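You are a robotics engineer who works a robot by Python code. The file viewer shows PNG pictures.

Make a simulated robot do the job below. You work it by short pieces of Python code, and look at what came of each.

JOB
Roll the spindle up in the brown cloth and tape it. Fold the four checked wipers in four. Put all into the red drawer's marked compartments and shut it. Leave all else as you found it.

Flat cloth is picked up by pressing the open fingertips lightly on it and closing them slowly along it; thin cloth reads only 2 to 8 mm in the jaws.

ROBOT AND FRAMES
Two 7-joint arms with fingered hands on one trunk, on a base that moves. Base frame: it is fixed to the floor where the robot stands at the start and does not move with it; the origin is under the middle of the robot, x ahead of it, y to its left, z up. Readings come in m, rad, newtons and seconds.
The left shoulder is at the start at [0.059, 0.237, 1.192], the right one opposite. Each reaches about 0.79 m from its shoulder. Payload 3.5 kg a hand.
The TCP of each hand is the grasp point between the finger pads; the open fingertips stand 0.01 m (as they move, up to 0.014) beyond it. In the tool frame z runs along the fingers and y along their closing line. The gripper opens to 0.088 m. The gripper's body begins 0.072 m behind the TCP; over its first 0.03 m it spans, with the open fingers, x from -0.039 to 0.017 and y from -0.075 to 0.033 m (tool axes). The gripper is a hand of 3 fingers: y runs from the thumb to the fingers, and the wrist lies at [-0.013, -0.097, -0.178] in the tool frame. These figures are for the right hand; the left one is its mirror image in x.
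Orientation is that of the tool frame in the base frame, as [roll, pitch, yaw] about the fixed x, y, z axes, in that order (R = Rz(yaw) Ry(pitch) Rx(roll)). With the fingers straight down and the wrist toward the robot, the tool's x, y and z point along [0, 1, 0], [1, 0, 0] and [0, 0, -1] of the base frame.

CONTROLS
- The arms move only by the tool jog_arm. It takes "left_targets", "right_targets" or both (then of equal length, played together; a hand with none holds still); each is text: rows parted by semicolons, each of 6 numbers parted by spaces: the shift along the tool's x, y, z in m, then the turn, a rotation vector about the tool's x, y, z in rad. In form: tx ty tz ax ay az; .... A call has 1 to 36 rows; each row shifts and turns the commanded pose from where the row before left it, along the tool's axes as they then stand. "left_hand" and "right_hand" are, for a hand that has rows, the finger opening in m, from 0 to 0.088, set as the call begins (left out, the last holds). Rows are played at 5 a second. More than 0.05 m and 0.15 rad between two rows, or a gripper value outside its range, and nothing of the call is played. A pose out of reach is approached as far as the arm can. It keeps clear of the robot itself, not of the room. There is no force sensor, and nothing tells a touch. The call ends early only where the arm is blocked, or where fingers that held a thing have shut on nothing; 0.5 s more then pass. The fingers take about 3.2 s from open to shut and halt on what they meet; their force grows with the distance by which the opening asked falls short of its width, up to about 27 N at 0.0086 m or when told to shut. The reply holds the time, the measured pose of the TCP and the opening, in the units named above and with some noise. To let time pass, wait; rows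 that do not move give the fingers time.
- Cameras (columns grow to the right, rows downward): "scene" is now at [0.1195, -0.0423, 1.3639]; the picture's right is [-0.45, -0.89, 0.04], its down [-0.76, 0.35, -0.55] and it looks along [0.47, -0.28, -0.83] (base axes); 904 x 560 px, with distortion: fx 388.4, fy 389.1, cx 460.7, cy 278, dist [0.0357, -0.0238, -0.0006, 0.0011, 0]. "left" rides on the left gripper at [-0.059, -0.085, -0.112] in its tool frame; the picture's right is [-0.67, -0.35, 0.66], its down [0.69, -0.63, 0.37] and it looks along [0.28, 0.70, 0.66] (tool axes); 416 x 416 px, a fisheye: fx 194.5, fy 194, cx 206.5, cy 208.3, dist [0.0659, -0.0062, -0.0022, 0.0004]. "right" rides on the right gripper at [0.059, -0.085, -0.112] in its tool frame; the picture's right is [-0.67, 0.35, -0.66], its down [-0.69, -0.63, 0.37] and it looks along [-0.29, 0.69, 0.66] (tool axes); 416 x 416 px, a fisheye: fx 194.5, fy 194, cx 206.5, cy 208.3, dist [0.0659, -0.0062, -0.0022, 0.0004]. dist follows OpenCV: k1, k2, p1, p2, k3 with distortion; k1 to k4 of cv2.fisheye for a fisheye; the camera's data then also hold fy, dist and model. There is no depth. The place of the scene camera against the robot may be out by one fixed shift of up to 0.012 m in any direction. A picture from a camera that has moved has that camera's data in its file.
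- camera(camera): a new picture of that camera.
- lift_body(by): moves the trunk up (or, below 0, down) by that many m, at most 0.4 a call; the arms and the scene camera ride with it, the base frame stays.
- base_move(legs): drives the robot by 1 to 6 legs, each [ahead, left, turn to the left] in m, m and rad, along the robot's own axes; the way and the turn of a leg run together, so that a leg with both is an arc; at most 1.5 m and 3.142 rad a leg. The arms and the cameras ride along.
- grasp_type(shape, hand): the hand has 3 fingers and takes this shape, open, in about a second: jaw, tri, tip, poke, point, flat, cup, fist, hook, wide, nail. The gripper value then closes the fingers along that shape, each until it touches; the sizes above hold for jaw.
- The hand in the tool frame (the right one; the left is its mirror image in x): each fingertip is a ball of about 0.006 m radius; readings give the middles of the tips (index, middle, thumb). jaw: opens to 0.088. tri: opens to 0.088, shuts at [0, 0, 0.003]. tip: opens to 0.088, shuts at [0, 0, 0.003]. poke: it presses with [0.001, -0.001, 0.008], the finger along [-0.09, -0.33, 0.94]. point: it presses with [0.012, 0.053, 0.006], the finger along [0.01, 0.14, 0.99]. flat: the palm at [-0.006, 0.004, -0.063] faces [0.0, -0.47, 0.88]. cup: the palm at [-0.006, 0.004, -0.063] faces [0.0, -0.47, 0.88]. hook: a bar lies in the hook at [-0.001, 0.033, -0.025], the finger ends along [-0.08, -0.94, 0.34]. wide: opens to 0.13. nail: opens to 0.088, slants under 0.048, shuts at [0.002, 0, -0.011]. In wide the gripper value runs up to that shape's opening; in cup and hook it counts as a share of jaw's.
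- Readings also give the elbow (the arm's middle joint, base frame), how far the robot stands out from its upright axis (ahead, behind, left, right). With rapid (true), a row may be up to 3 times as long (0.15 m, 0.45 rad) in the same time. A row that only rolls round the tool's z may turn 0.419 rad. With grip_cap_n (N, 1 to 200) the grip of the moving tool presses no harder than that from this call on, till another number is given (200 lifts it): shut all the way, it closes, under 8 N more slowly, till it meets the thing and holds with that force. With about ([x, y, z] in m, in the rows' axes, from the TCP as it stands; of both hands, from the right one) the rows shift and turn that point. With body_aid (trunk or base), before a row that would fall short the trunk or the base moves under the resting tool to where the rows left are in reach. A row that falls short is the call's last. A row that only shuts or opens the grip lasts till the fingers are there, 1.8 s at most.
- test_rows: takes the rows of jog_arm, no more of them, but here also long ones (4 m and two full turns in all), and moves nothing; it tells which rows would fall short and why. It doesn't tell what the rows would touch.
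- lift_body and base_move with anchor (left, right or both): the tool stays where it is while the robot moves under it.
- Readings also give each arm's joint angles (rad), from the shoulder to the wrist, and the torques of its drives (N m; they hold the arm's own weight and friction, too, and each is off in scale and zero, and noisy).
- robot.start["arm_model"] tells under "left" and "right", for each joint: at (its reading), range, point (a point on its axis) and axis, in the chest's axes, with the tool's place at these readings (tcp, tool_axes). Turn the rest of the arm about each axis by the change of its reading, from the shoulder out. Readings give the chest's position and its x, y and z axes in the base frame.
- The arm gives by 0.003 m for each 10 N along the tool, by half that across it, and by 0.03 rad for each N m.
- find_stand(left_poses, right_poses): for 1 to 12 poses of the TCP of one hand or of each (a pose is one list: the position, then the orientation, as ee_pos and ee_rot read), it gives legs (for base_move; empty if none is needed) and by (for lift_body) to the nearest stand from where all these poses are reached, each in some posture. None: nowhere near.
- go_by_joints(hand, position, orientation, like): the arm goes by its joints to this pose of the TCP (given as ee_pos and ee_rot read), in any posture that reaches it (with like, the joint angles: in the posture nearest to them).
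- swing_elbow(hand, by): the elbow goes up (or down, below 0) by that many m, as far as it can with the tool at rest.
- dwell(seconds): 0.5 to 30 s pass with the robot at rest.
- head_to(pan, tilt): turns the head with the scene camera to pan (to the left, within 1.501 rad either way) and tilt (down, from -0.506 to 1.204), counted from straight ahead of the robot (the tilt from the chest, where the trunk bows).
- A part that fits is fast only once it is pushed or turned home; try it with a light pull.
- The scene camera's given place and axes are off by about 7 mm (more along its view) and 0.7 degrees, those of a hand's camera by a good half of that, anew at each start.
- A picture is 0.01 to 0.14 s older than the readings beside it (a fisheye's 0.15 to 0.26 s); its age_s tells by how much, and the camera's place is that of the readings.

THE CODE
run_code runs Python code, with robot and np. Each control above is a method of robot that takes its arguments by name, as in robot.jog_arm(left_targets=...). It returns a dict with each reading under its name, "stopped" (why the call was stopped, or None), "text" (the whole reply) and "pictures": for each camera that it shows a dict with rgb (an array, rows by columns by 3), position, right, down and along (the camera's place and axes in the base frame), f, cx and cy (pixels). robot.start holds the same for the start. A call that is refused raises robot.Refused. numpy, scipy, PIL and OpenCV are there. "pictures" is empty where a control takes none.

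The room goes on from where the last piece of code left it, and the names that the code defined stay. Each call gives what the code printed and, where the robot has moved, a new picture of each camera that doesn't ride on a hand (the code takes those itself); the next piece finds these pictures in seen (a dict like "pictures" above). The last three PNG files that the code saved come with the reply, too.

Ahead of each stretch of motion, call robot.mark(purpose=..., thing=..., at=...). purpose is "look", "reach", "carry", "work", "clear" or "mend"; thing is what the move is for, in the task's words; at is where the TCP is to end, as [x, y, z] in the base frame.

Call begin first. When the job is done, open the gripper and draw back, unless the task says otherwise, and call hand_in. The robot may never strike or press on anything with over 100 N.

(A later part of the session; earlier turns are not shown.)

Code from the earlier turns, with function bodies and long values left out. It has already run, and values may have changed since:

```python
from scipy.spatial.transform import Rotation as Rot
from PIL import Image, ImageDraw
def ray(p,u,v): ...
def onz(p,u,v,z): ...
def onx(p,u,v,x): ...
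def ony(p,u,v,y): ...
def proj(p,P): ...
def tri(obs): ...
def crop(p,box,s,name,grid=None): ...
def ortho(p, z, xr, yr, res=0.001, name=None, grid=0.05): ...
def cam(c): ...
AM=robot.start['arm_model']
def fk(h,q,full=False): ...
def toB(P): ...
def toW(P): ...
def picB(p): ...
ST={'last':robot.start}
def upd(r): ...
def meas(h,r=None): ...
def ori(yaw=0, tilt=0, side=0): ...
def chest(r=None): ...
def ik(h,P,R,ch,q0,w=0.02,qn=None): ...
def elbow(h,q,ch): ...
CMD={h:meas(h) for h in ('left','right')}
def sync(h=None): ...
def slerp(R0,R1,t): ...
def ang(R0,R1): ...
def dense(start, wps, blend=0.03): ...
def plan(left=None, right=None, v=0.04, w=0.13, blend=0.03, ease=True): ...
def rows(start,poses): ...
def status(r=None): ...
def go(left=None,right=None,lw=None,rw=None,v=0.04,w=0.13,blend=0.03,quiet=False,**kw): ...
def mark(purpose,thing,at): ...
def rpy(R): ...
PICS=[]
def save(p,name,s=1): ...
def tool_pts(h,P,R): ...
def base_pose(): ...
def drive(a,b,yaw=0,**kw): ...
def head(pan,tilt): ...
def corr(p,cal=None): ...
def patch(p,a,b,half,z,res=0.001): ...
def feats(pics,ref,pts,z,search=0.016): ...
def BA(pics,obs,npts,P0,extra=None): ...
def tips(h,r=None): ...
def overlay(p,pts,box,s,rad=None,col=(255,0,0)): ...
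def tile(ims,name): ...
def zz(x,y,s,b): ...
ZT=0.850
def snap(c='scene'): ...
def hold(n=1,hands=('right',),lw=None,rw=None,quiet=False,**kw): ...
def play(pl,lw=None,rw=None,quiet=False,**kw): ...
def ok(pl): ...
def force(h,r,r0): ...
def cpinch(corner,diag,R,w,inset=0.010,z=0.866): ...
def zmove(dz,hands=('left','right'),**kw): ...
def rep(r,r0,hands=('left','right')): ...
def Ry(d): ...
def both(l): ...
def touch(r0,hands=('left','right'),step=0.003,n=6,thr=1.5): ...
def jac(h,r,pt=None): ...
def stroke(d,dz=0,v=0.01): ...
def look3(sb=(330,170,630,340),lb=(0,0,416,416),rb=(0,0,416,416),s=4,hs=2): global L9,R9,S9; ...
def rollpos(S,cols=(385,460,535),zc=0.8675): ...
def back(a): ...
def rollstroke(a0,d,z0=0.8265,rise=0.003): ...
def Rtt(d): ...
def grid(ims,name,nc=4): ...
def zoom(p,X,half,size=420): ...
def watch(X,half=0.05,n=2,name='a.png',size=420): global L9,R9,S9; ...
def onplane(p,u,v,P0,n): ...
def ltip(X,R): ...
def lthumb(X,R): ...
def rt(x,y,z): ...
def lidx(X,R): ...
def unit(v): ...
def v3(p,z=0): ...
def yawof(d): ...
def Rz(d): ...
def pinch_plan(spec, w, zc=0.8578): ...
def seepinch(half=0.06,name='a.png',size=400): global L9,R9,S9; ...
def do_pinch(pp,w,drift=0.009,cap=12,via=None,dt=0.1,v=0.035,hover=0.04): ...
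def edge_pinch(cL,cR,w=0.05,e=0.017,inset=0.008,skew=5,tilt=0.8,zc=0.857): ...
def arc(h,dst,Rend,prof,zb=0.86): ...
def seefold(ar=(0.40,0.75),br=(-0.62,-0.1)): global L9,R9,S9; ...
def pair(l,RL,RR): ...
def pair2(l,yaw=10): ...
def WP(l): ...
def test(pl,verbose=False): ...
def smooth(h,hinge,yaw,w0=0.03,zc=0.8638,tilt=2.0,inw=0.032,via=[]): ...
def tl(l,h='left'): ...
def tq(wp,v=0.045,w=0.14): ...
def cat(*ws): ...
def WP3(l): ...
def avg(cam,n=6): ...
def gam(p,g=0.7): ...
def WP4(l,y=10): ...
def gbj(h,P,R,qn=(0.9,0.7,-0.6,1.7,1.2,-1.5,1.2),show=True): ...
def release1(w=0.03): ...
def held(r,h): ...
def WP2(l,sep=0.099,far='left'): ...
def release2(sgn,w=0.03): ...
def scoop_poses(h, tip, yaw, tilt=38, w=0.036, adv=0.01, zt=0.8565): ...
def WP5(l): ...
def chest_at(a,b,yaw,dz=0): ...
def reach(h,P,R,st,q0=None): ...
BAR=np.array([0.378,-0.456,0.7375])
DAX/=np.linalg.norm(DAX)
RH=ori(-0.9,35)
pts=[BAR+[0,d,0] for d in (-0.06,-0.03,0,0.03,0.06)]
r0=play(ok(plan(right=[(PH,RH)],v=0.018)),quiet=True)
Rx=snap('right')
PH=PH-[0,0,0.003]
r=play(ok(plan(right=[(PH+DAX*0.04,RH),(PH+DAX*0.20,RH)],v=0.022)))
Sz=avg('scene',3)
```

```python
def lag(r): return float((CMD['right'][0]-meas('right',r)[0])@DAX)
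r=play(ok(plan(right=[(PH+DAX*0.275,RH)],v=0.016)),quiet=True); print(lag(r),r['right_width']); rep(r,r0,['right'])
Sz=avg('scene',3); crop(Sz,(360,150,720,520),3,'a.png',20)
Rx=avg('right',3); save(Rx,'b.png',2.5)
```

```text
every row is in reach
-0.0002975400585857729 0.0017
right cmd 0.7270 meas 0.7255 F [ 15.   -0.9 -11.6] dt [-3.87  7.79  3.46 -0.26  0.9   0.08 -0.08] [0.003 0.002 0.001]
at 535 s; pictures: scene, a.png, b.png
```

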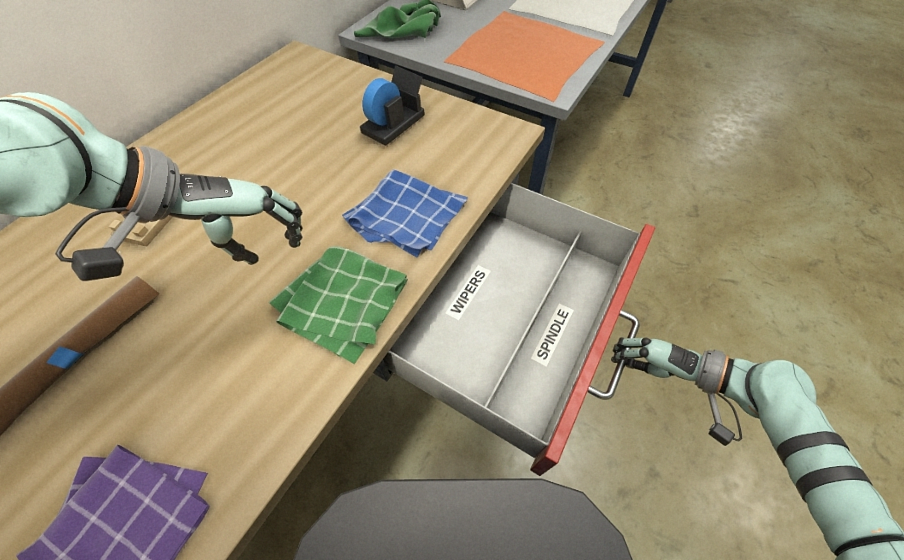

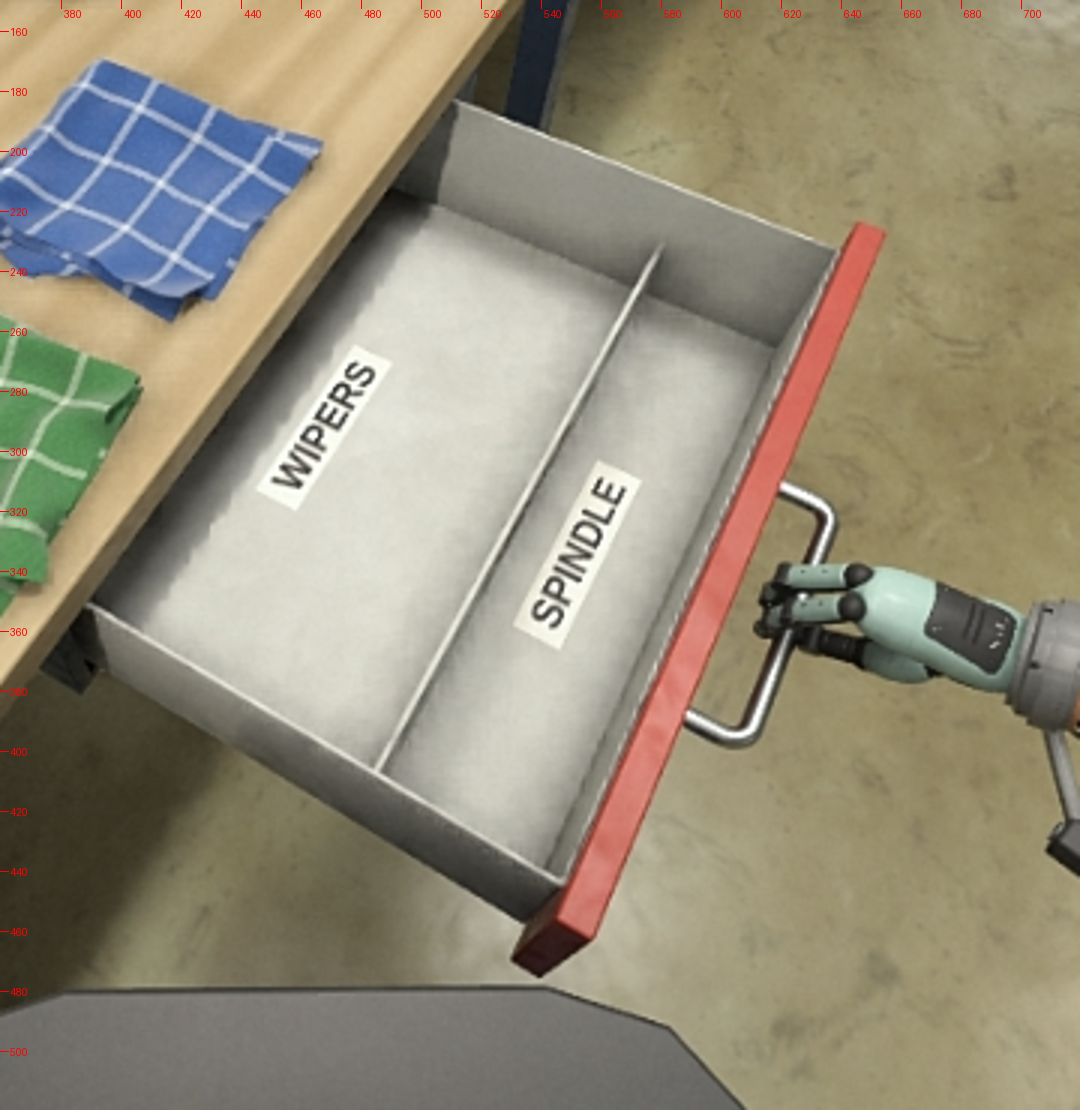

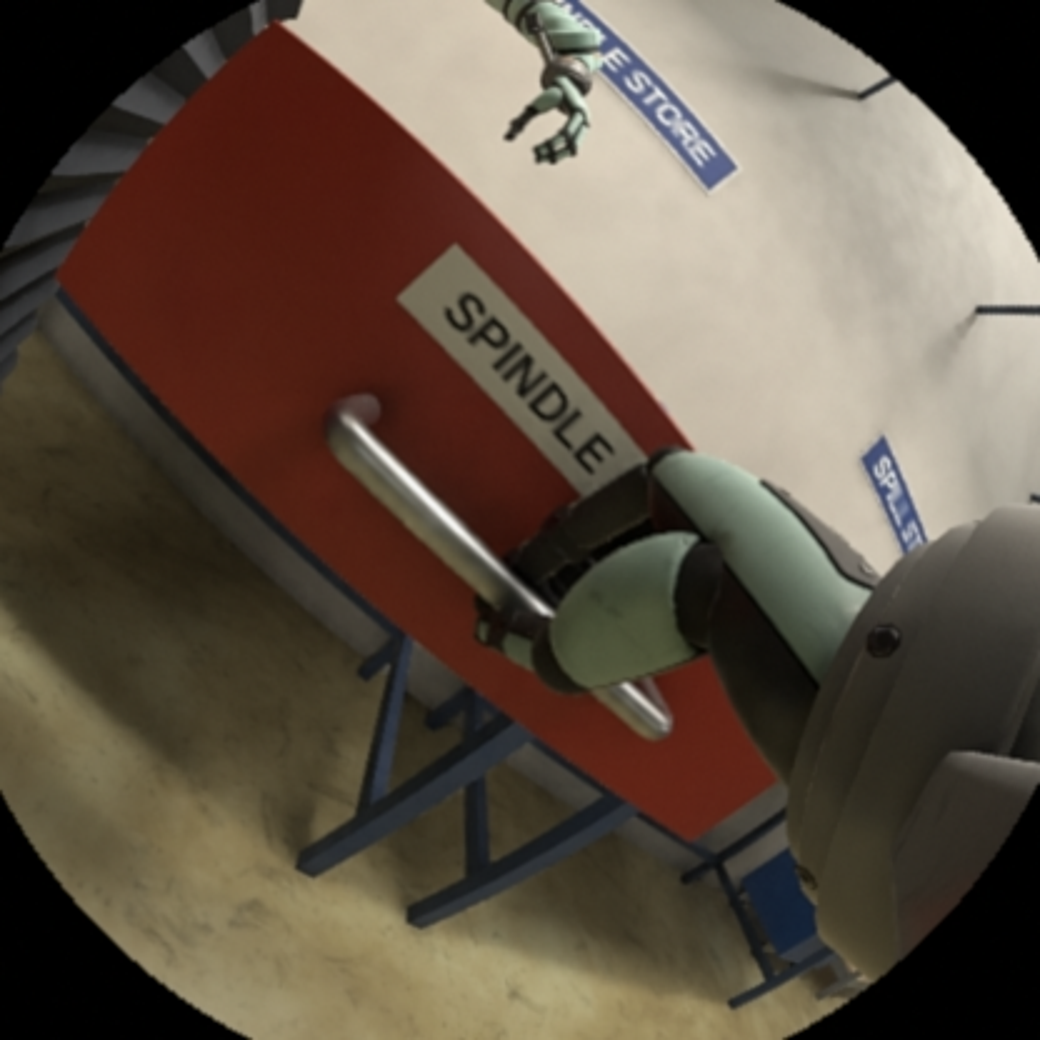

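```python
S275=Sz
sc=[corr(p) for p in PICS[-14:] if p['cam']=='scene']
print([p['state']['time_s'] for p in sc])
S200=dict([p for p in sc if abs(p['state']['time_s']-533.3)<0.2][-1]); S200s=dict(S200); S200s['position']=S200['position']+DAX*0.075
def c2(x,y): return (360+x/3-0.5,150+y/3-0.5)
for n,(x1,y1),(x2,y2) in [('lab1',(493,409),(603,461)),('lab2',(532,428),(641,480)),('lab3',(444,587),(559,650)),('lab4',(402,565),(514,627)),('divtop',(557,203),(663,244)),('wall',(718,203),(838,249)),('fr',(763,186),(886,233)),('fl',(433,841),(595,937)),('wl',(413,797),(565,880))]:
    print(n,tri([(S200s,*c2(x1,y1)),(S275,*c2(x2,y2))]))
```

```text
[523.4, 526.2, 530.9, 533.3, 533.3, 533.3, 534.8, 534.8, 534.8]
lab1 (array([ 0.232, -0.502,  0.728]), [0.0, 0.0])
lab2 (array([ 0.206, -0.512,  0.709]), [0.0001, 0.0001])
lab3 (array([ 0.208, -0.384,  0.709]), [0.0005, 0.0005])
lab4 (array([ 0.236, -0.384,  0.709]), [0.0007, 0.0007])
divtop (array([ 0.257, -0.651,  0.763]), [0.0007, 0.0007])
wall (array([ 0.161, -0.658,  0.808]), [0.0002, 0.0002])
fr (array([ 0.141, -0.671,  0.821]), [0.0, 0.0])
fl (array([ 0.149, -0.226,  0.828]), [0.0003, 0.0003])
wl (array([ 0.166, -0.245,  0.803]), [0.0014, 0.0014])
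at 535 s; pictures: none, as the robot has not moved
```

```python
for z in [0.70,0.705,0.71]:
    print(z,'floor/far wall',[onz(S275,*c2(*p),z).round(3) for p in [(437,204),(645,294),(773,347)]],'lab',onz(S275,*c2(578,555),z).round(3),'wip',onz(S275,*c2(324,428),z).round(3))
for z in [0.795,0.80,0.805]:
    print(z,'far',[onz(S275,*c2(*p),z).round(3) for p in [(458,101),(838,249)]],'near',[onz(S275,*c2(*p),z).round(3) for p in [(92,605),(565,880)]])
for z in [0.745,0.755,0.765]:
    print(z,'div',[onz(S275,*c2(*p),z).round(3) for p in [(663,244),(378,768)]])
print('near wall bottom',[ony(S275,*c2(*p),-0.245).round(3) for p in [(105,672),(527,922)]])
print('front', [ony(S275,*c2(*p),-0.228).round(3) for p in [(595,937),(539,977),(512,959),(560,918)]])
```

```text
0.7 floor/far wall [array([ 0.422, -0.664,  0.7  ]), array([ 0.257, -0.66 ,  0.7  ]), array([ 0.165, -0.659,  0.7  ])] lab [ 0.221 -0.45   0.7  ] wip [ 0.402 -0.453  0.7  ]
0.705 floor/far wall [array([ 0.421, -0.66 ,  0.705]), array([ 0.256, -0.656,  0.705]), array([ 0.165, -0.655,  0.705])] lab [ 0.221 -0.447  0.705] wip [ 0.4   -0.45   0.705]
0.71 floor/far wall [array([ 0.419, -0.656,  0.71 ]), array([ 0.256, -0.652,  0.71 ]), array([ 0.166, -0.651,  0.71 ])] lab [ 0.221 -0.444  0.71 ] wip [ 0.399 -0.447  0.71 ]
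0.795 far [array([ 0.421, -0.675,  0.795]), array([ 0.16 , -0.671,  0.795])] near [array([ 0.428, -0.251,  0.795]), array([ 0.165, -0.248,  0.795])]
0.8 far [array([ 0.419, -0.67 ,  0.8  ]), array([ 0.16 , -0.666,  0.8  ])] near [array([ 0.426, -0.25 ,  0.8  ]), array([ 0.166, -0.247,  0.8  ])]
0.805 far [array([ 0.417, -0.665,  0.805]), array([ 0.161, -0.661,  0.805])] near [array([ 0.425, -0.249,  0.805]), array([ 0.166, -0.246,  0.805])]
0.745 div [array([ 0.259, -0.668,  0.745]), array([ 0.266, -0.263,  0.745])]
0.755 div [array([ 0.258, -0.659,  0.755]), array([ 0.265, -0.261,  0.755])]
0.765 div [array([ 0.257, -0.65 ,  0.765]), array([ 0.264, -0.258,  0.765])]
near wall bottom [array([ 0.433, -0.245,  0.702]), array([ 0.166, -0.245,  0.695])]
front [array([ 0.148, -0.228,  0.818]), array([ 0.148, -0.228,  0.675]), array([ 0.164, -0.228,  0.679]), array([ 0.163, -0.228,  0.816])]
at 535 s; pictures: none, as the robot has not moved
```

```python
D=0.275; rp=ST['last']
while D<0.385:
    D+=0.011
    r=play({'right':[(PH+DAX*D,RH)]},quiet=True)
    l=lag(r); F=force('right',r,rp)
    print(round(D,3),'lag',round(l,4),'w',r['right_width'],F.round(1),r['time_s'])
    if l>0.0018 or r['right_width']>0.005 or F[0]>12: break
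Sz=avg('scene',3); crop(Sz,(360,150,760,550),2.7,'a.png',20)
```

```text
0.286 lag 0.0 w 0.0017 [ 1.1 -1.8 -0.7] 535.4
0.297 lag -0.0004 w 0.0017 [ 0.5 -2.   0.3] 536.0
0.308 lag -0.0004 w 0.0017 [ 2.1 -2.4 -1.3] 536.6
0.319 lag 0.0005 w 0.0017 [ 2.2 -2.4 -0.9] 537.2
0.33 lag 0.0003 w 0.0 [ 2.  -0.6  0. ] 537.8
0.341 lag -0.0006 w 0.0 [ 2.8 -2.2 -0.2] 538.5
0.352 lag 0.0002 w 0.0 [ 3.3 -1.5 -1.1] 539.0
0.363 lag -0.0004 w 0.0 [ 3.6 -1.4 -1.1] 539.7
0.374 lag 0.0 w 0.0 [ 3.9 -1.4 -0.5] 540.2
0.385 lag 0.0002 w 0.0 [ 4.9 -2.7 -2.5] 540.9
at 541 s; pictures: scene, a.png
```

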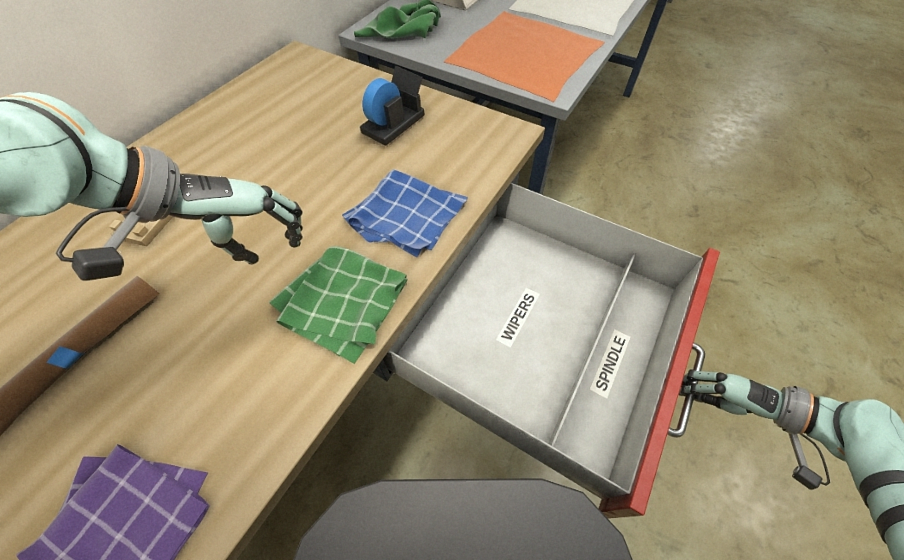

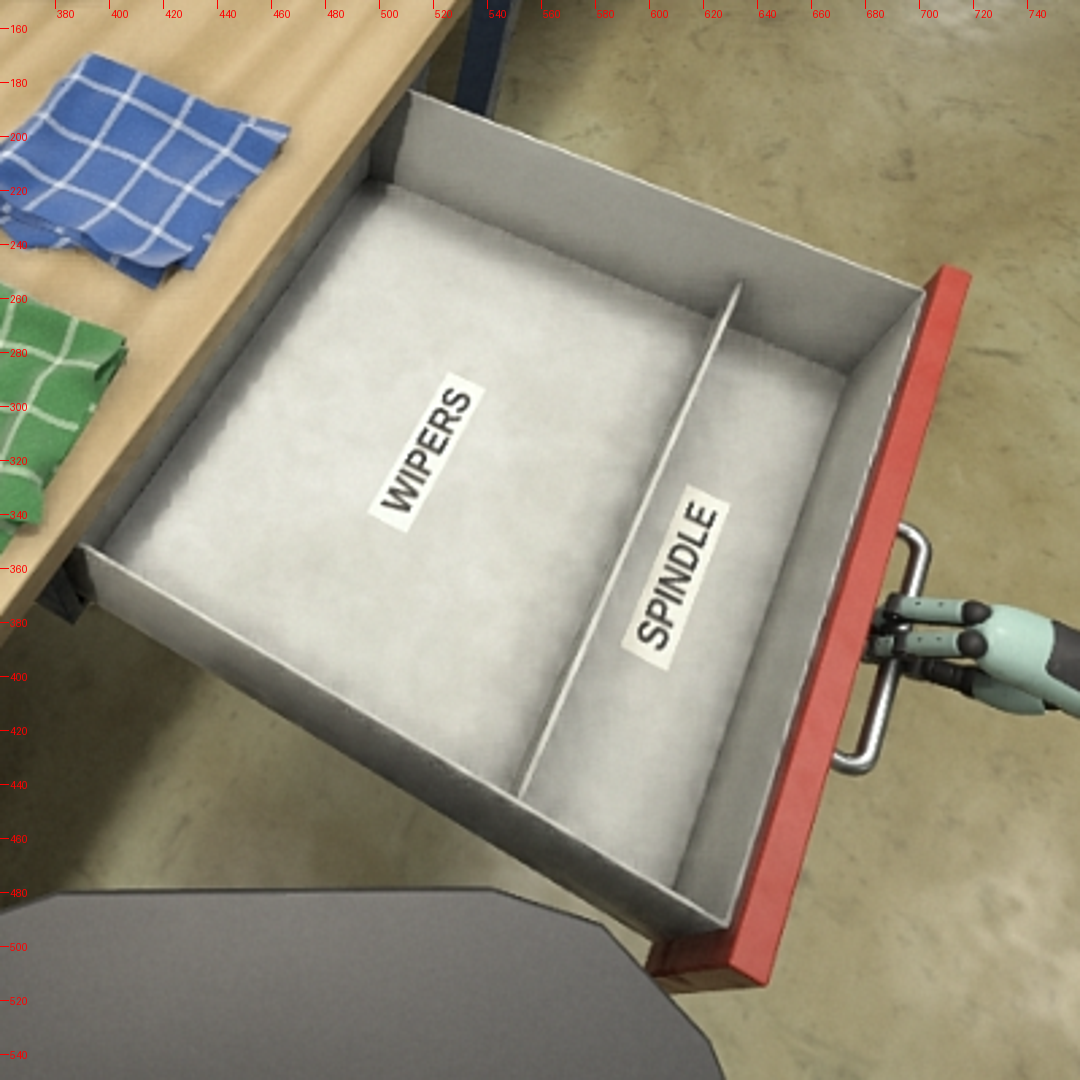

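```python
import linecache
keys=[k for k in linecache.cache if not k.endswith('.py')]
WR={'right':np.array([-0.013,-0.097,-0.178]),'left':np.array([0.013,-0.097,-0.178])}
SH={h:np.array(AM[h]['point'][1]) for h in AM}
print(SH, [np.round(x,3) for x in AM['right']['point']])
def sdist(h,P,R,st):
    c,Rc=chest_at(*st); s=c+Rc@SH[h]; return np.linalg.norm(np.array(P)+R@WR[h]-s)
def TI(a,b,z,t,sep=0.107,toe=24,yaw=-90):
    # toe-in pair, closing line along yaw; t>0 fingertips lead
    Rz=Rot.from_euler('z',yaw+90,degrees=True).as_matrix(); Rt=Rz@Rot.from_euler('x',-t,degrees=True).as_matrix()
    c=np.array([a,b,z]); e=Rz@np.array([sep/2,0,0])
    return {'left':(c+e,Rt@ori(-90-toe,0)),'right':(c-e,Rt@ori(-90+toe,0))}
print(TI(0,0,0,20,toe=0)['left'][1].round(2), ori(-90,20).round(2))
poses=[TI(0.533,-0.53,0.86,1),TI(0.525,-0.335,0.86,1),TI(0.255,-0.588,0.72,-12),TI(0.255,-0.588,0.72,0),TI(0.255,-0.34,0.87,0)]
for st in [(0.155,0.016,-60),(0.2,-0.02,-65),(0.2,-0.025,-72),(0.21,-0.03,-78),(0.2,-0.025,-72,-0.05)]:
    print(st,[[round(sdist(h,*p[h],st),3) for h in ('left','right')] for p in poses])
```

```text
{'left': array([0.057, 0.239, 0.012]), 'right': array([ 0.028, -0.238,  0.004])} [array([ 0.038, -0.171,  0.001]), array([ 0.028, -0.238,  0.004]), array([ 0.005, -0.324, -0.008]), array([-0.023, -0.531, -0.049]), array([ 0.061, -0.5  , -0.083]), array([ 0.211, -0.386, -0.129]), array([ 0.249, -0.386, -0.17 ])]
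[[ 1.    0.    0.  ]
 [ 0.   -0.94 -0.34]
 [-0.    0.34 -0.94]] [[ 1.    0.    0.  ]
 [ 0.   -0.94 -0.34]
 [ 0.    0.34 -0.94]]
(0.155, 0.016, -60) [[np.float64(0.599), np.float64(0.58)], [np.float64(0.435), np.float64(0.496)], [np.float64(0.683), np.float64(0.528)], [np.float64(0.653), np.float64(0.506)], [np.float64(0.366), np.float64(0.264)]]
(0.2, -0.02, -65) [[np.float64(0.53), np.float64(0.544)], [np.float64(0.366), np.float64(0.462)], [np.float64(0.636), np.float64(0.503)], [np.float64(0.608), np.float64(0.481)], [np.float64(0.323), np.float64(0.233)]]
(0.2, -0.025, -72) [[np.float64(0.498), np.float64(0.567)], [np.float64(0.339), np.float64(0.48)], [np.float64(0.606), np.float64(0.524)], [np.float64(0.579), np.float64(0.502)], [np.float64(0.295), np.float64(0.253)]]
(0.21, -0.03, -78) [[np.float64(0.468), np.float64(0.577)], [np.float64(0.313), np.float64(0.485)], [np.float64(0.581), np.float64(0.539)], [np.float64(0.555), np.float64(0.516)], [np.float64(0.273), np.float64(0.263)]]
(0.2, -0.025, -72, -0.05) [[np.float64(0.485), np.float64(0.556)], [np.float64(0.32), np.float64(0.467)], [np.float64(0.584), np.float64(0.5)], [np.float64(0.555), np.float64(0.475)], [np.float64(0.274), np.float64(0.23)]]
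at 541 s; pictures: none, as the robot has not moved
```

```python
poses=[TI(0.533,-0.53,0.86,-2),TI(0.525,-0.335,0.86,-2),TI(0.255,-0.588,0.72,-12),TI(0.255,-0.36,0.87,0),TI(0.255,-0.36,0.93,0),TI(0.40,-0.42,1.02,0)]
for st in [(0.205,-0.03,-76),(0.205,-0.03,-76,-0.04)]:
    for p in poses:
        print(st,[(reach(h,*p[h],st)[0].round(2).tolist(),round(reach(h,*p[h],st)[1],3)) for h in ('left','right')])
f=lambda h:[[float(x) for x in toW(p[h][0])]+rpy(p[h][1]) for p in poses]
r=robot.find_stand(left_poses=f('left'),right_poses=f('right')); print(r['text'])
Sz=avg('scene',5); ortho(Sz,ZT+0.006,(0.40,0.66),(-0.60,-0.15),0.0003,'c.png',0.02)
Lx=avg('left',3); save(Lx,'b.png',2.5)
for z in (0.93,0.95,0.97): print([ (Rot.from_euler('z',-base_pose()[2]).as_matrix()@(onz(Sz,u,v,z)-[*base_pose()[:2],0])).round(3) for u,v in [(382,479),(541,479),(582,492),(622,535),(632,559)]])
```

```text
(0.205, -0.03, -76) [([0.73, 0.77, -0.46, 1.4, 1.47, -1.3, 0.08], np.float64(0.0)), ([1.24, -0.11, -0.95, 0.87, 0.79, -1.42, 1.41], np.float64(0.0))]
(0.205, -0.03, -76) [([0.08, 1.12, -0.23, 2.13, 1.41, -1.18, 0.28], np.float64(0.0)), ([0.86, -0.22, -1.08, 1.48, 0.71, -2.07, 1.9], np.float64(0.0))]
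(0.205, -0.03, -76) [([1.11, -0.04, -0.77, 0.39, 1.15, -0.9, 0.08], np.float64(0.0)), ([0.75, 0.49, -0.83, 1.23, 0.94, -1.14, 0.92], np.float64(0.0))]
(0.205, -0.03, -76) [([0.65, 0.59, -0.99, 2.28, 0.92, -1.74, 1.29], np.float64(0.0)), ([0.36, 0.49, -0.88, 2.44, 0.79, -2.22, 1.71], np.float64(0.0))]
(0.205, -0.03, -76) [([0.82, 0.62, -0.95, 2.38, 1.17, -1.92, 1.48], np.float64(0.0)), ([-0.05, -0.33, -0.53, 2.5, 0.34, -2.29, 0.74], np.float64(0.001))]
(0.205, -0.03, -76) [([0.87, 1.04, -0.55, 2.23, 1.62, -1.64, 1.0], np.float64(0.0)), ([1.47, 0.47, -1.14, 2.03, 1.58, -2.16, 2.3], np.float64(0.0))]
(0.205, -0.03, -76, -0.04) [([0.76, 0.8, -0.43, 1.46, 1.52, -1.4, 0.17], np.float64(0.0)), ([1.28, -0.07, -0.91, 0.96, 0.86, -1.55, 1.44], np.float64(0.0))]
(0.205, -0.03, -76, -0.04) [([0.09, 1.06, -0.08, 2.19, 1.53, -1.39, 0.35], np.float64(0.0)), ([0.9, -0.24, -1.01, 1.54, 0.81, -2.23, 1.94], np.float64(0.0))]
(0.205, -0.03, -76, -0.04) [([1.07, 0.08, -0.82, 0.72, 1.14, -1.09, 0.33], np.float64(0.0)), ([0.77, 0.54, -0.8, 1.36, 1.0, -1.28, 0.99], np.float64(0.0))]
(0.205, -0.03, -76, -0.04) [([0.76, 0.61, -0.96, 2.35, 1.08, -1.87, 1.41], np.float64(0.0)), ([0.33, 0.32, -0.74, 2.5, 0.96, -2.51, 1.72], np.float64(0.0))]
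(0.205, -0.03, -76, -0.04) [([0.99, 0.67, -0.95, 2.42, 1.34, -1.96, 1.61], np.float64(0.0)), ([0.88, 0.57, -0.89, 2.5, 1.83, -2.85, 2.59], np.float64(0.015))]
(0.205, -0.03, -76, -0.04) [([0.98, 1.07, -0.53, 2.22, 1.75, -1.7, 1.05], np.float64(0.0)), ([1.63, 0.52, -1.15, 2.03, 1.71, -2.1, 2.3], np.float64(0.0))]
legs: None
by: None
[array([0.179, 0.072, 0.93 ]), array([ 0.178, -0.085,  0.93 ]), array([ 0.166, -0.123,  0.93 ]), array([ 0.132, -0.154,  0.93 ]), array([ 0.114, -0.158,  0.93 ])]
[array([0.177, 0.068, 0.95 ]), array([ 0.176, -0.082,  0.95 ]), array([ 0.165, -0.118,  0.95 ]), array([ 0.132, -0.147,  0.95 ]), array([ 0.115, -0.151,  0.95 ])]
[array([0.175, 0.065, 0.97 ]), array([ 0.174, -0.078,  0.97 ]), array([ 0.164, -0.113,  0.97 ]), array([ 0.132, -0.14 ,  0.97 ]), array([ 0.116, -0.145,  0.97 ])]
at 541 s; pictures: scene, c.png, b.png
```

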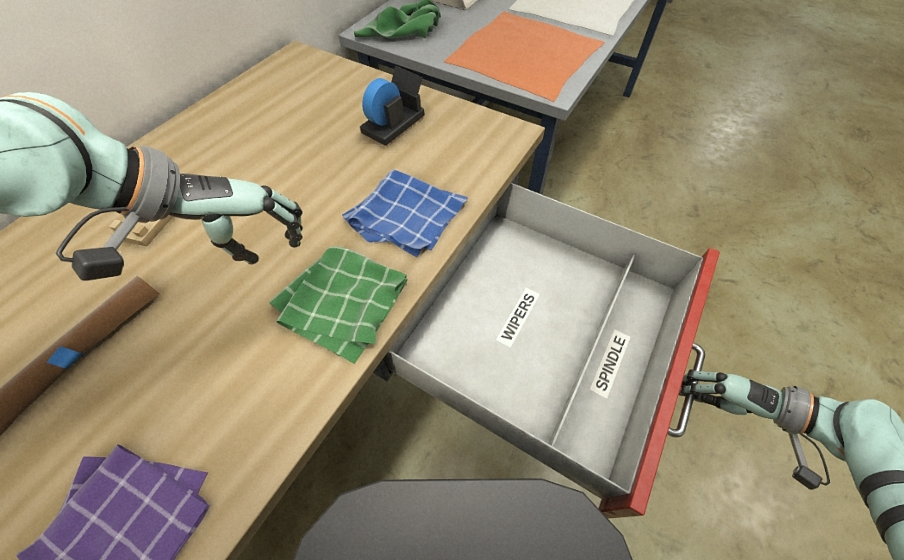

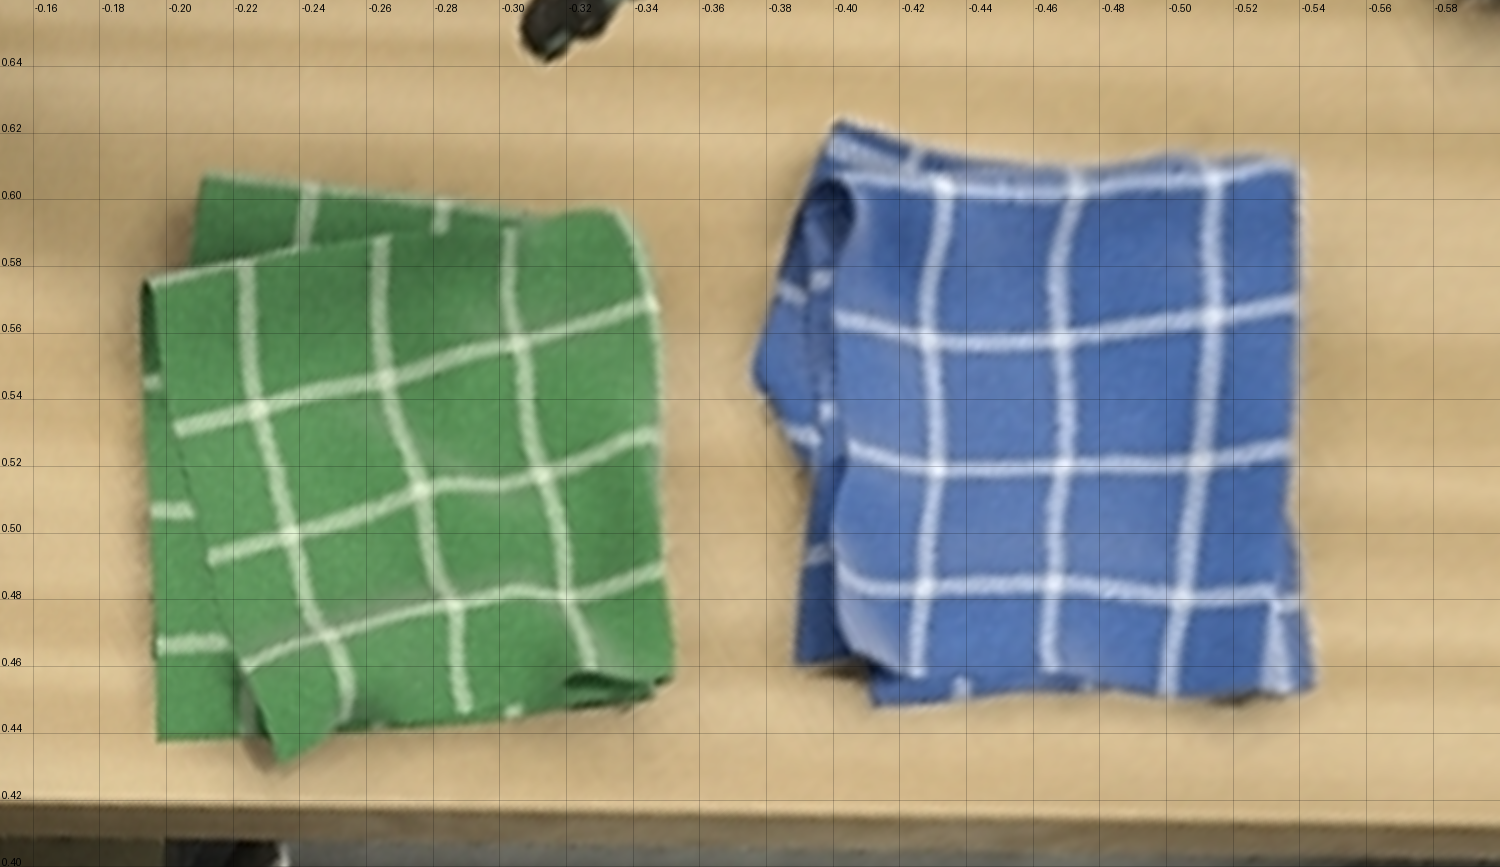

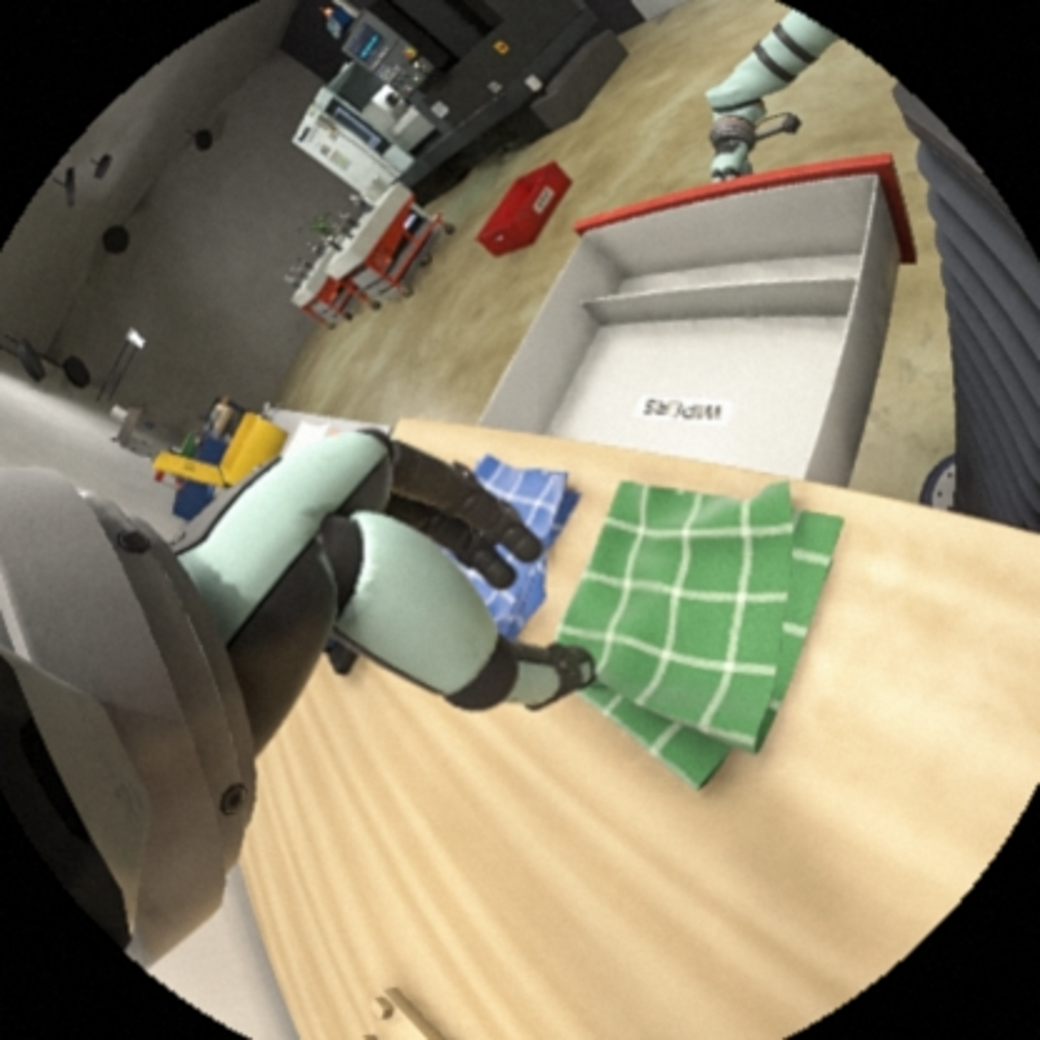

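```python
def rel(P,R,st):
    a0,b0,y0=base_pose(); Rz=Rot.from_euler('z',y0-np.radians(st[2])).as_matrix()
    return np.array([a0,b0,0])+Rz@(np.array(P)-[st[0],st[1],0]), Rz@R
def TI(a,b,z,t,sep=0.107,toe=(24,24),yaw=-90):
    Rz=Rot.from_euler('z',yaw+90,degrees=True).as_matrix(); Rt=Rz@Rot.from_euler('x',-t,degrees=True).as_matrix()
    c=np.array([a,b,z]); e=Rz@np.array([sep/2,0,0])
    return {'left':(c+e,Rt@ori(-90-toe[0],0)),'right':(c-e,Rt@ori(-90+toe[1],0))}
def seq(ps): return {h:[p[h] for p in ps] for h in ('left','right')}
def tst(wp,st=None):
    if st: wp={h:[rel(P,R,st) for P,R in l] for h,l in wp.items()}
    r=robot.test_rows(**{h+'_targets':rows(CMD[h],l) for h,l in wp.items()})
    return '\n'.join(l[:260] for l in r['text'].split('\n') if 'fingertips' not in l)
st=(0.205,-0.02,-76)
for toe in [(24,24),(18,30),(28,28),(14,26)]:
    up={'left':([0.59,-0.35,0.98],ori(-114,0)),'right':([0.15,-0.5,0.95],ori(-30,10))}
    ps=[up,TI(0.533,-0.53,0.92,0,toe=toe),TI(0.533,-0.53,0.86,-2,toe=toe),TI(0.53,-0.53,1.01,5,toe=toe),TI(0.38,-0.62,1.02,15,toe=toe),TI(0.25,-0.70,0.99,25,toe=toe),TI(0.25,-0.70,0.89,25,toe=toe),TI(0.25,-0.60,0.84,20,toe=toe),TI(0.25,-0.53,0.75,14,toe=toe),TI(0.25,-0.485,0.72,12,toe=toe),TI(0.25,-0.48,0.90,5,toe=toe),TI(0.525,-0.335,0.92,0,toe=toe),TI(0.525,-0.335,0.86,-2,toe=toe),TI(0.525,-0.36,1.0,0,toe=toe)]
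    print(toe,tst(seq(ps),st))
print([[round(float(sdist(h,*p[h],st)),3) for h in ('left','right')] for p in ps])
```

```text
(24, 24) every row is in reach
(18, 30) every row is in reach
(28, 28) every row is in reach
(14, 26) every row is in reach
[[0.312, 0.351], [0.46, 0.568], [0.48, 0.583], [0.435, 0.55], [0.463, 0.485], [0.535, 0.475], [0.558, 0.5], [0.492, 0.44], [0.486, 0.443], [0.473, 0.435], [0.385, 0.339], [0.292, 0.471], [0.319, 0.487], [0.297, 0.471]]
at 541 s; pictures: scene
```

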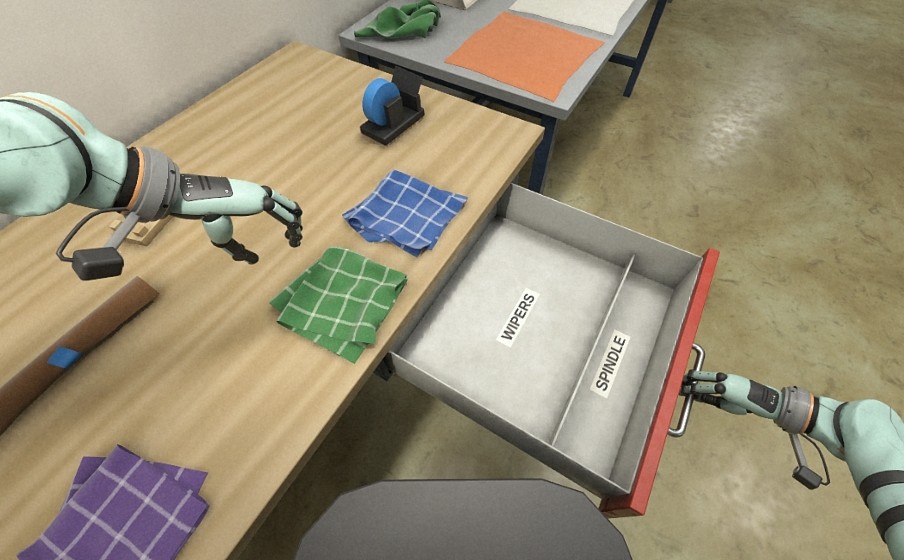

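```python
PHOPEN=CMD['right'][0].copy()
mark('clear','red drawer',PHOPEN-RH[:,2]*0.05)
r=play({'right':[(PHOPEN,RH)]*3+[(PHOPEN-RH[:,2]*0.004,RH)]},rw=0.03,quiet=True); print(r['right_width'])
mark('reach','blue checked wiper',[0.40,-0.44,0.97])
wp=dict(right=[(PHOPEN-RH[:,2]*0.05,RH),([-0.03,-0.45,0.88],ori(-10,22)),([0.15,-0.45,0.96],ori(-30,8)),([0.40,-0.44,0.97],ori(-45,0))])
r=play(ok(plan(**wp,v=[0.02,0.04,0.048,0.048],w=0.14)),rw=0.028)
r=drive(0.205,-0.015,-73)
Sz=avg('scene',5); ortho(Sz,ZT+0.006,(0.40,0.66),(-0.60,-0.15),0.0003,'c.png',0.02)
```

```text
0.0291
every row is in reach
left [ 0.549 -0.236  1.001] dP [ 1.   1.  -0.2] dR 0.002 w 0.0344 elb [0.682 0.123 1.242] q [1.248, 1.604, -1.248, 2.21, 1.939, -0.747, 0.002]
right [ 0.4   -0.441  0.97 ] dP [-0.5 -0.7  0.1] dR 0.003 w 0.0277 elb [ 0.048 -0.423  1.065] q [1.117, 0.497, -0.85, 1.798, 1.218, -1.887, 1.555]
base [0.155 0.016] -59.9 chest [0.155 0.009 1.185] t 547.8 stopped None
left [ 0.534 -0.353  1.   ] dP [0. 0. 0.] dR 0.000 w 0.0344 elb [ 0.744 -0.033  1.242] q [1.248, 1.604, -1.248, 2.208, 1.939, -0.749, 0.0]
right [ 0.342 -0.518  0.969] dP [0. 0. 0.] dR 0.000 w 0.0277 elb [ 0.003 -0.42   1.065] q [1.117, 0.496, -0.85, 1.798, 1.218, -1.885, 1.555]
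base [ 0.202 -0.022] -73.4 chest [ 0.206 -0.024  1.185] t 549.4 stopped None
at 549 s; pictures: scene, c.png
```

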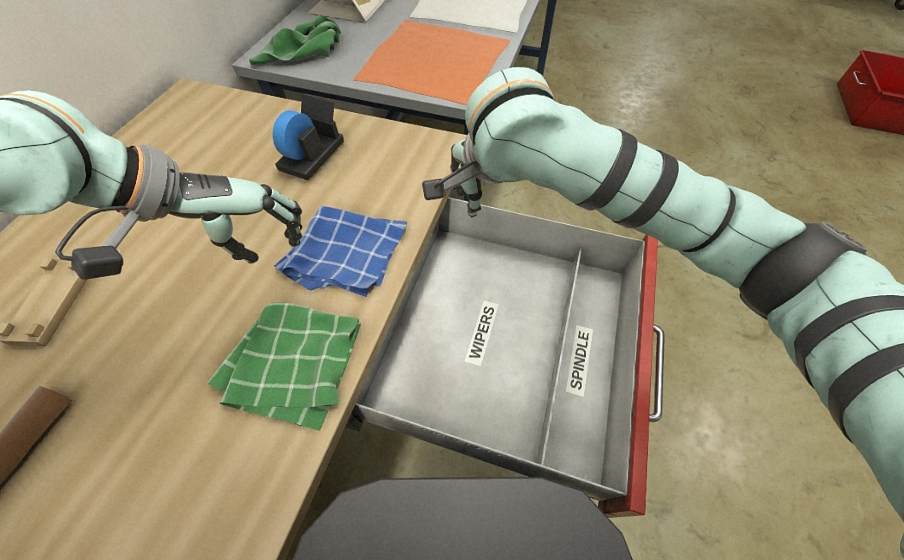

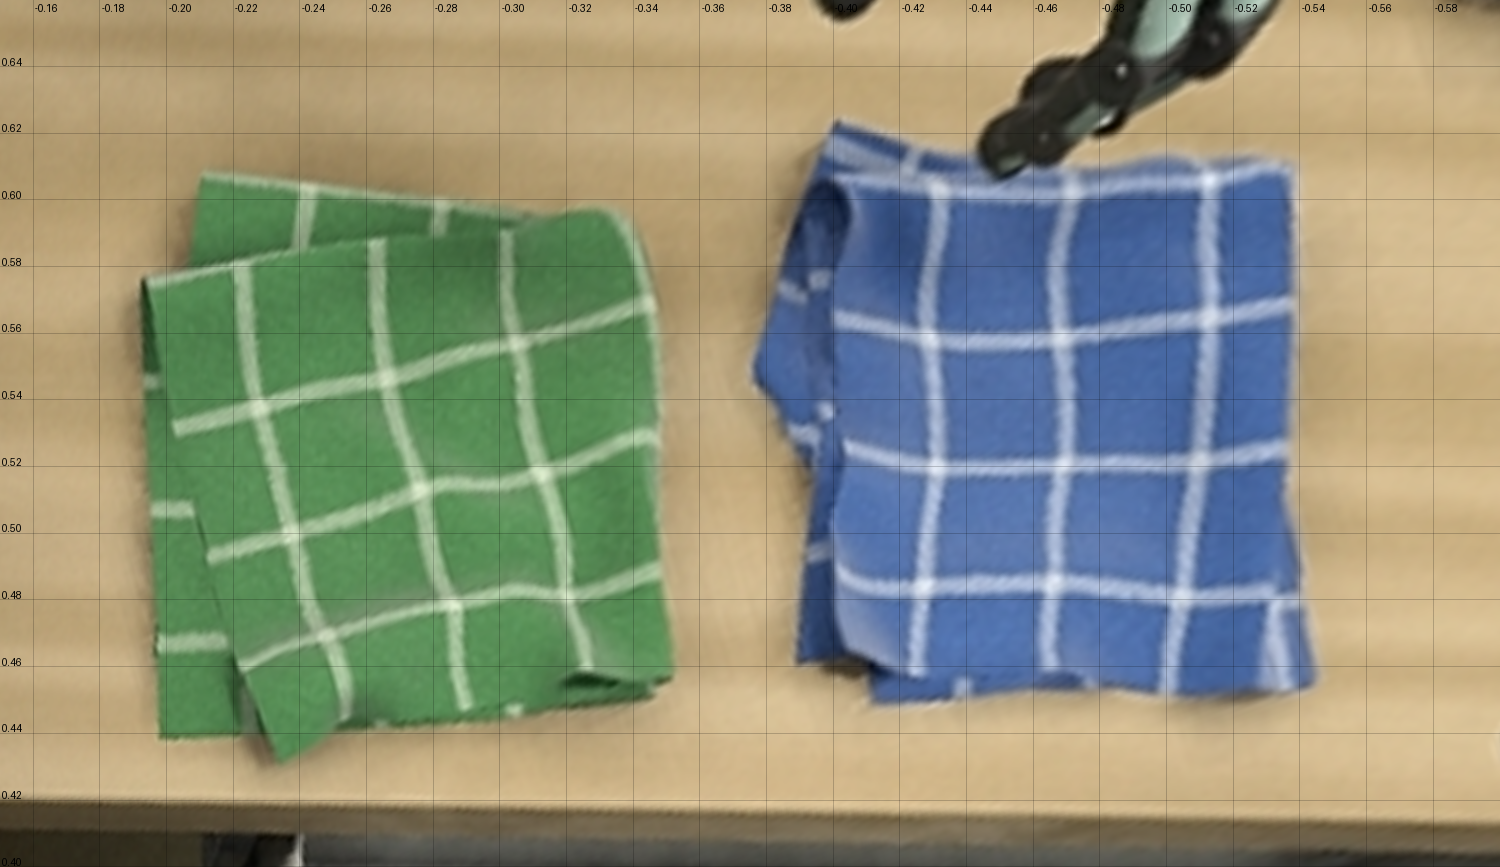

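```python
TOE=(24,28)
def tips(h,r=None):
    r=r or ST['last']; P,R=meas(h,r); return [P+R@np.array(f) for f in r[h+'_fingertips']]
mark('reach','blue checked wiper',[0.479,-0.527,0.86])
wp=seq([TI(0.532,-0.515,0.94,0,sep=0.135,toe=TOE),TI(0.532,-0.527,0.892,-1,sep=0.107,toe=TOE)])
r=play(ok(plan(**wp,v=0.035,w=0.13,blend=0.02)),lw=0.028,rw=0.028,grip_cap_n=12)
Lx=avg('left',3); Rx=avg('right',3); Sz=snap()
sp=[np.array([a,-0.535,0.856]) for a in (0.455,0.48,0.505,0.53,0.555,0.58,0.61)]
tp=[np.r_[t[:2],0.856] for h in ('left','right') for t in tips(h)]
def ov2(p,A,B,box,s):
    im=overlay(p,A,box,s); d=ImageDraw.Draw(im)
    for X in B:
        u,v=proj(p,X)[0]; x=(u-box[0]+.5)*s;y=(v-box[1]+.5)*s; rr=0.006/np.linalg.norm(X-p['position'])*p['f']*s; d.ellipse([x-rr,y-rr,x+rr,y+rr],outline=(255,255,0))
    return im
tile([ov2(Lx,sp,tp,(130,100,380,380),3.4),ov2(Rx,sp,tp,(36,100,286,380),3.4)],'b.png')
```

```text
every row is in reach
left [ 0.585 -0.527  0.893] dP [-0.4 -0.2  0.8] dR 0.003 w 0.0286 elb [ 0.697 -0.175  1.157] q [1.262, 1.03, -1.344, 1.396, 1.808, -0.766, 0.07]
right [ 0.478 -0.526  0.892] dP [-0.3  1.   0.2] dR 0.006 w 0.0277 elb [ 0.138 -0.382  1.069] q [1.267, 0.058, -0.993, 1.084, 0.918, -1.511, 1.447]
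base [ 0.202 -0.021] -73.3 chest [ 0.205 -0.024  1.184] t 552.0 stopped None
at 552 s; pictures: scene, b.png
```

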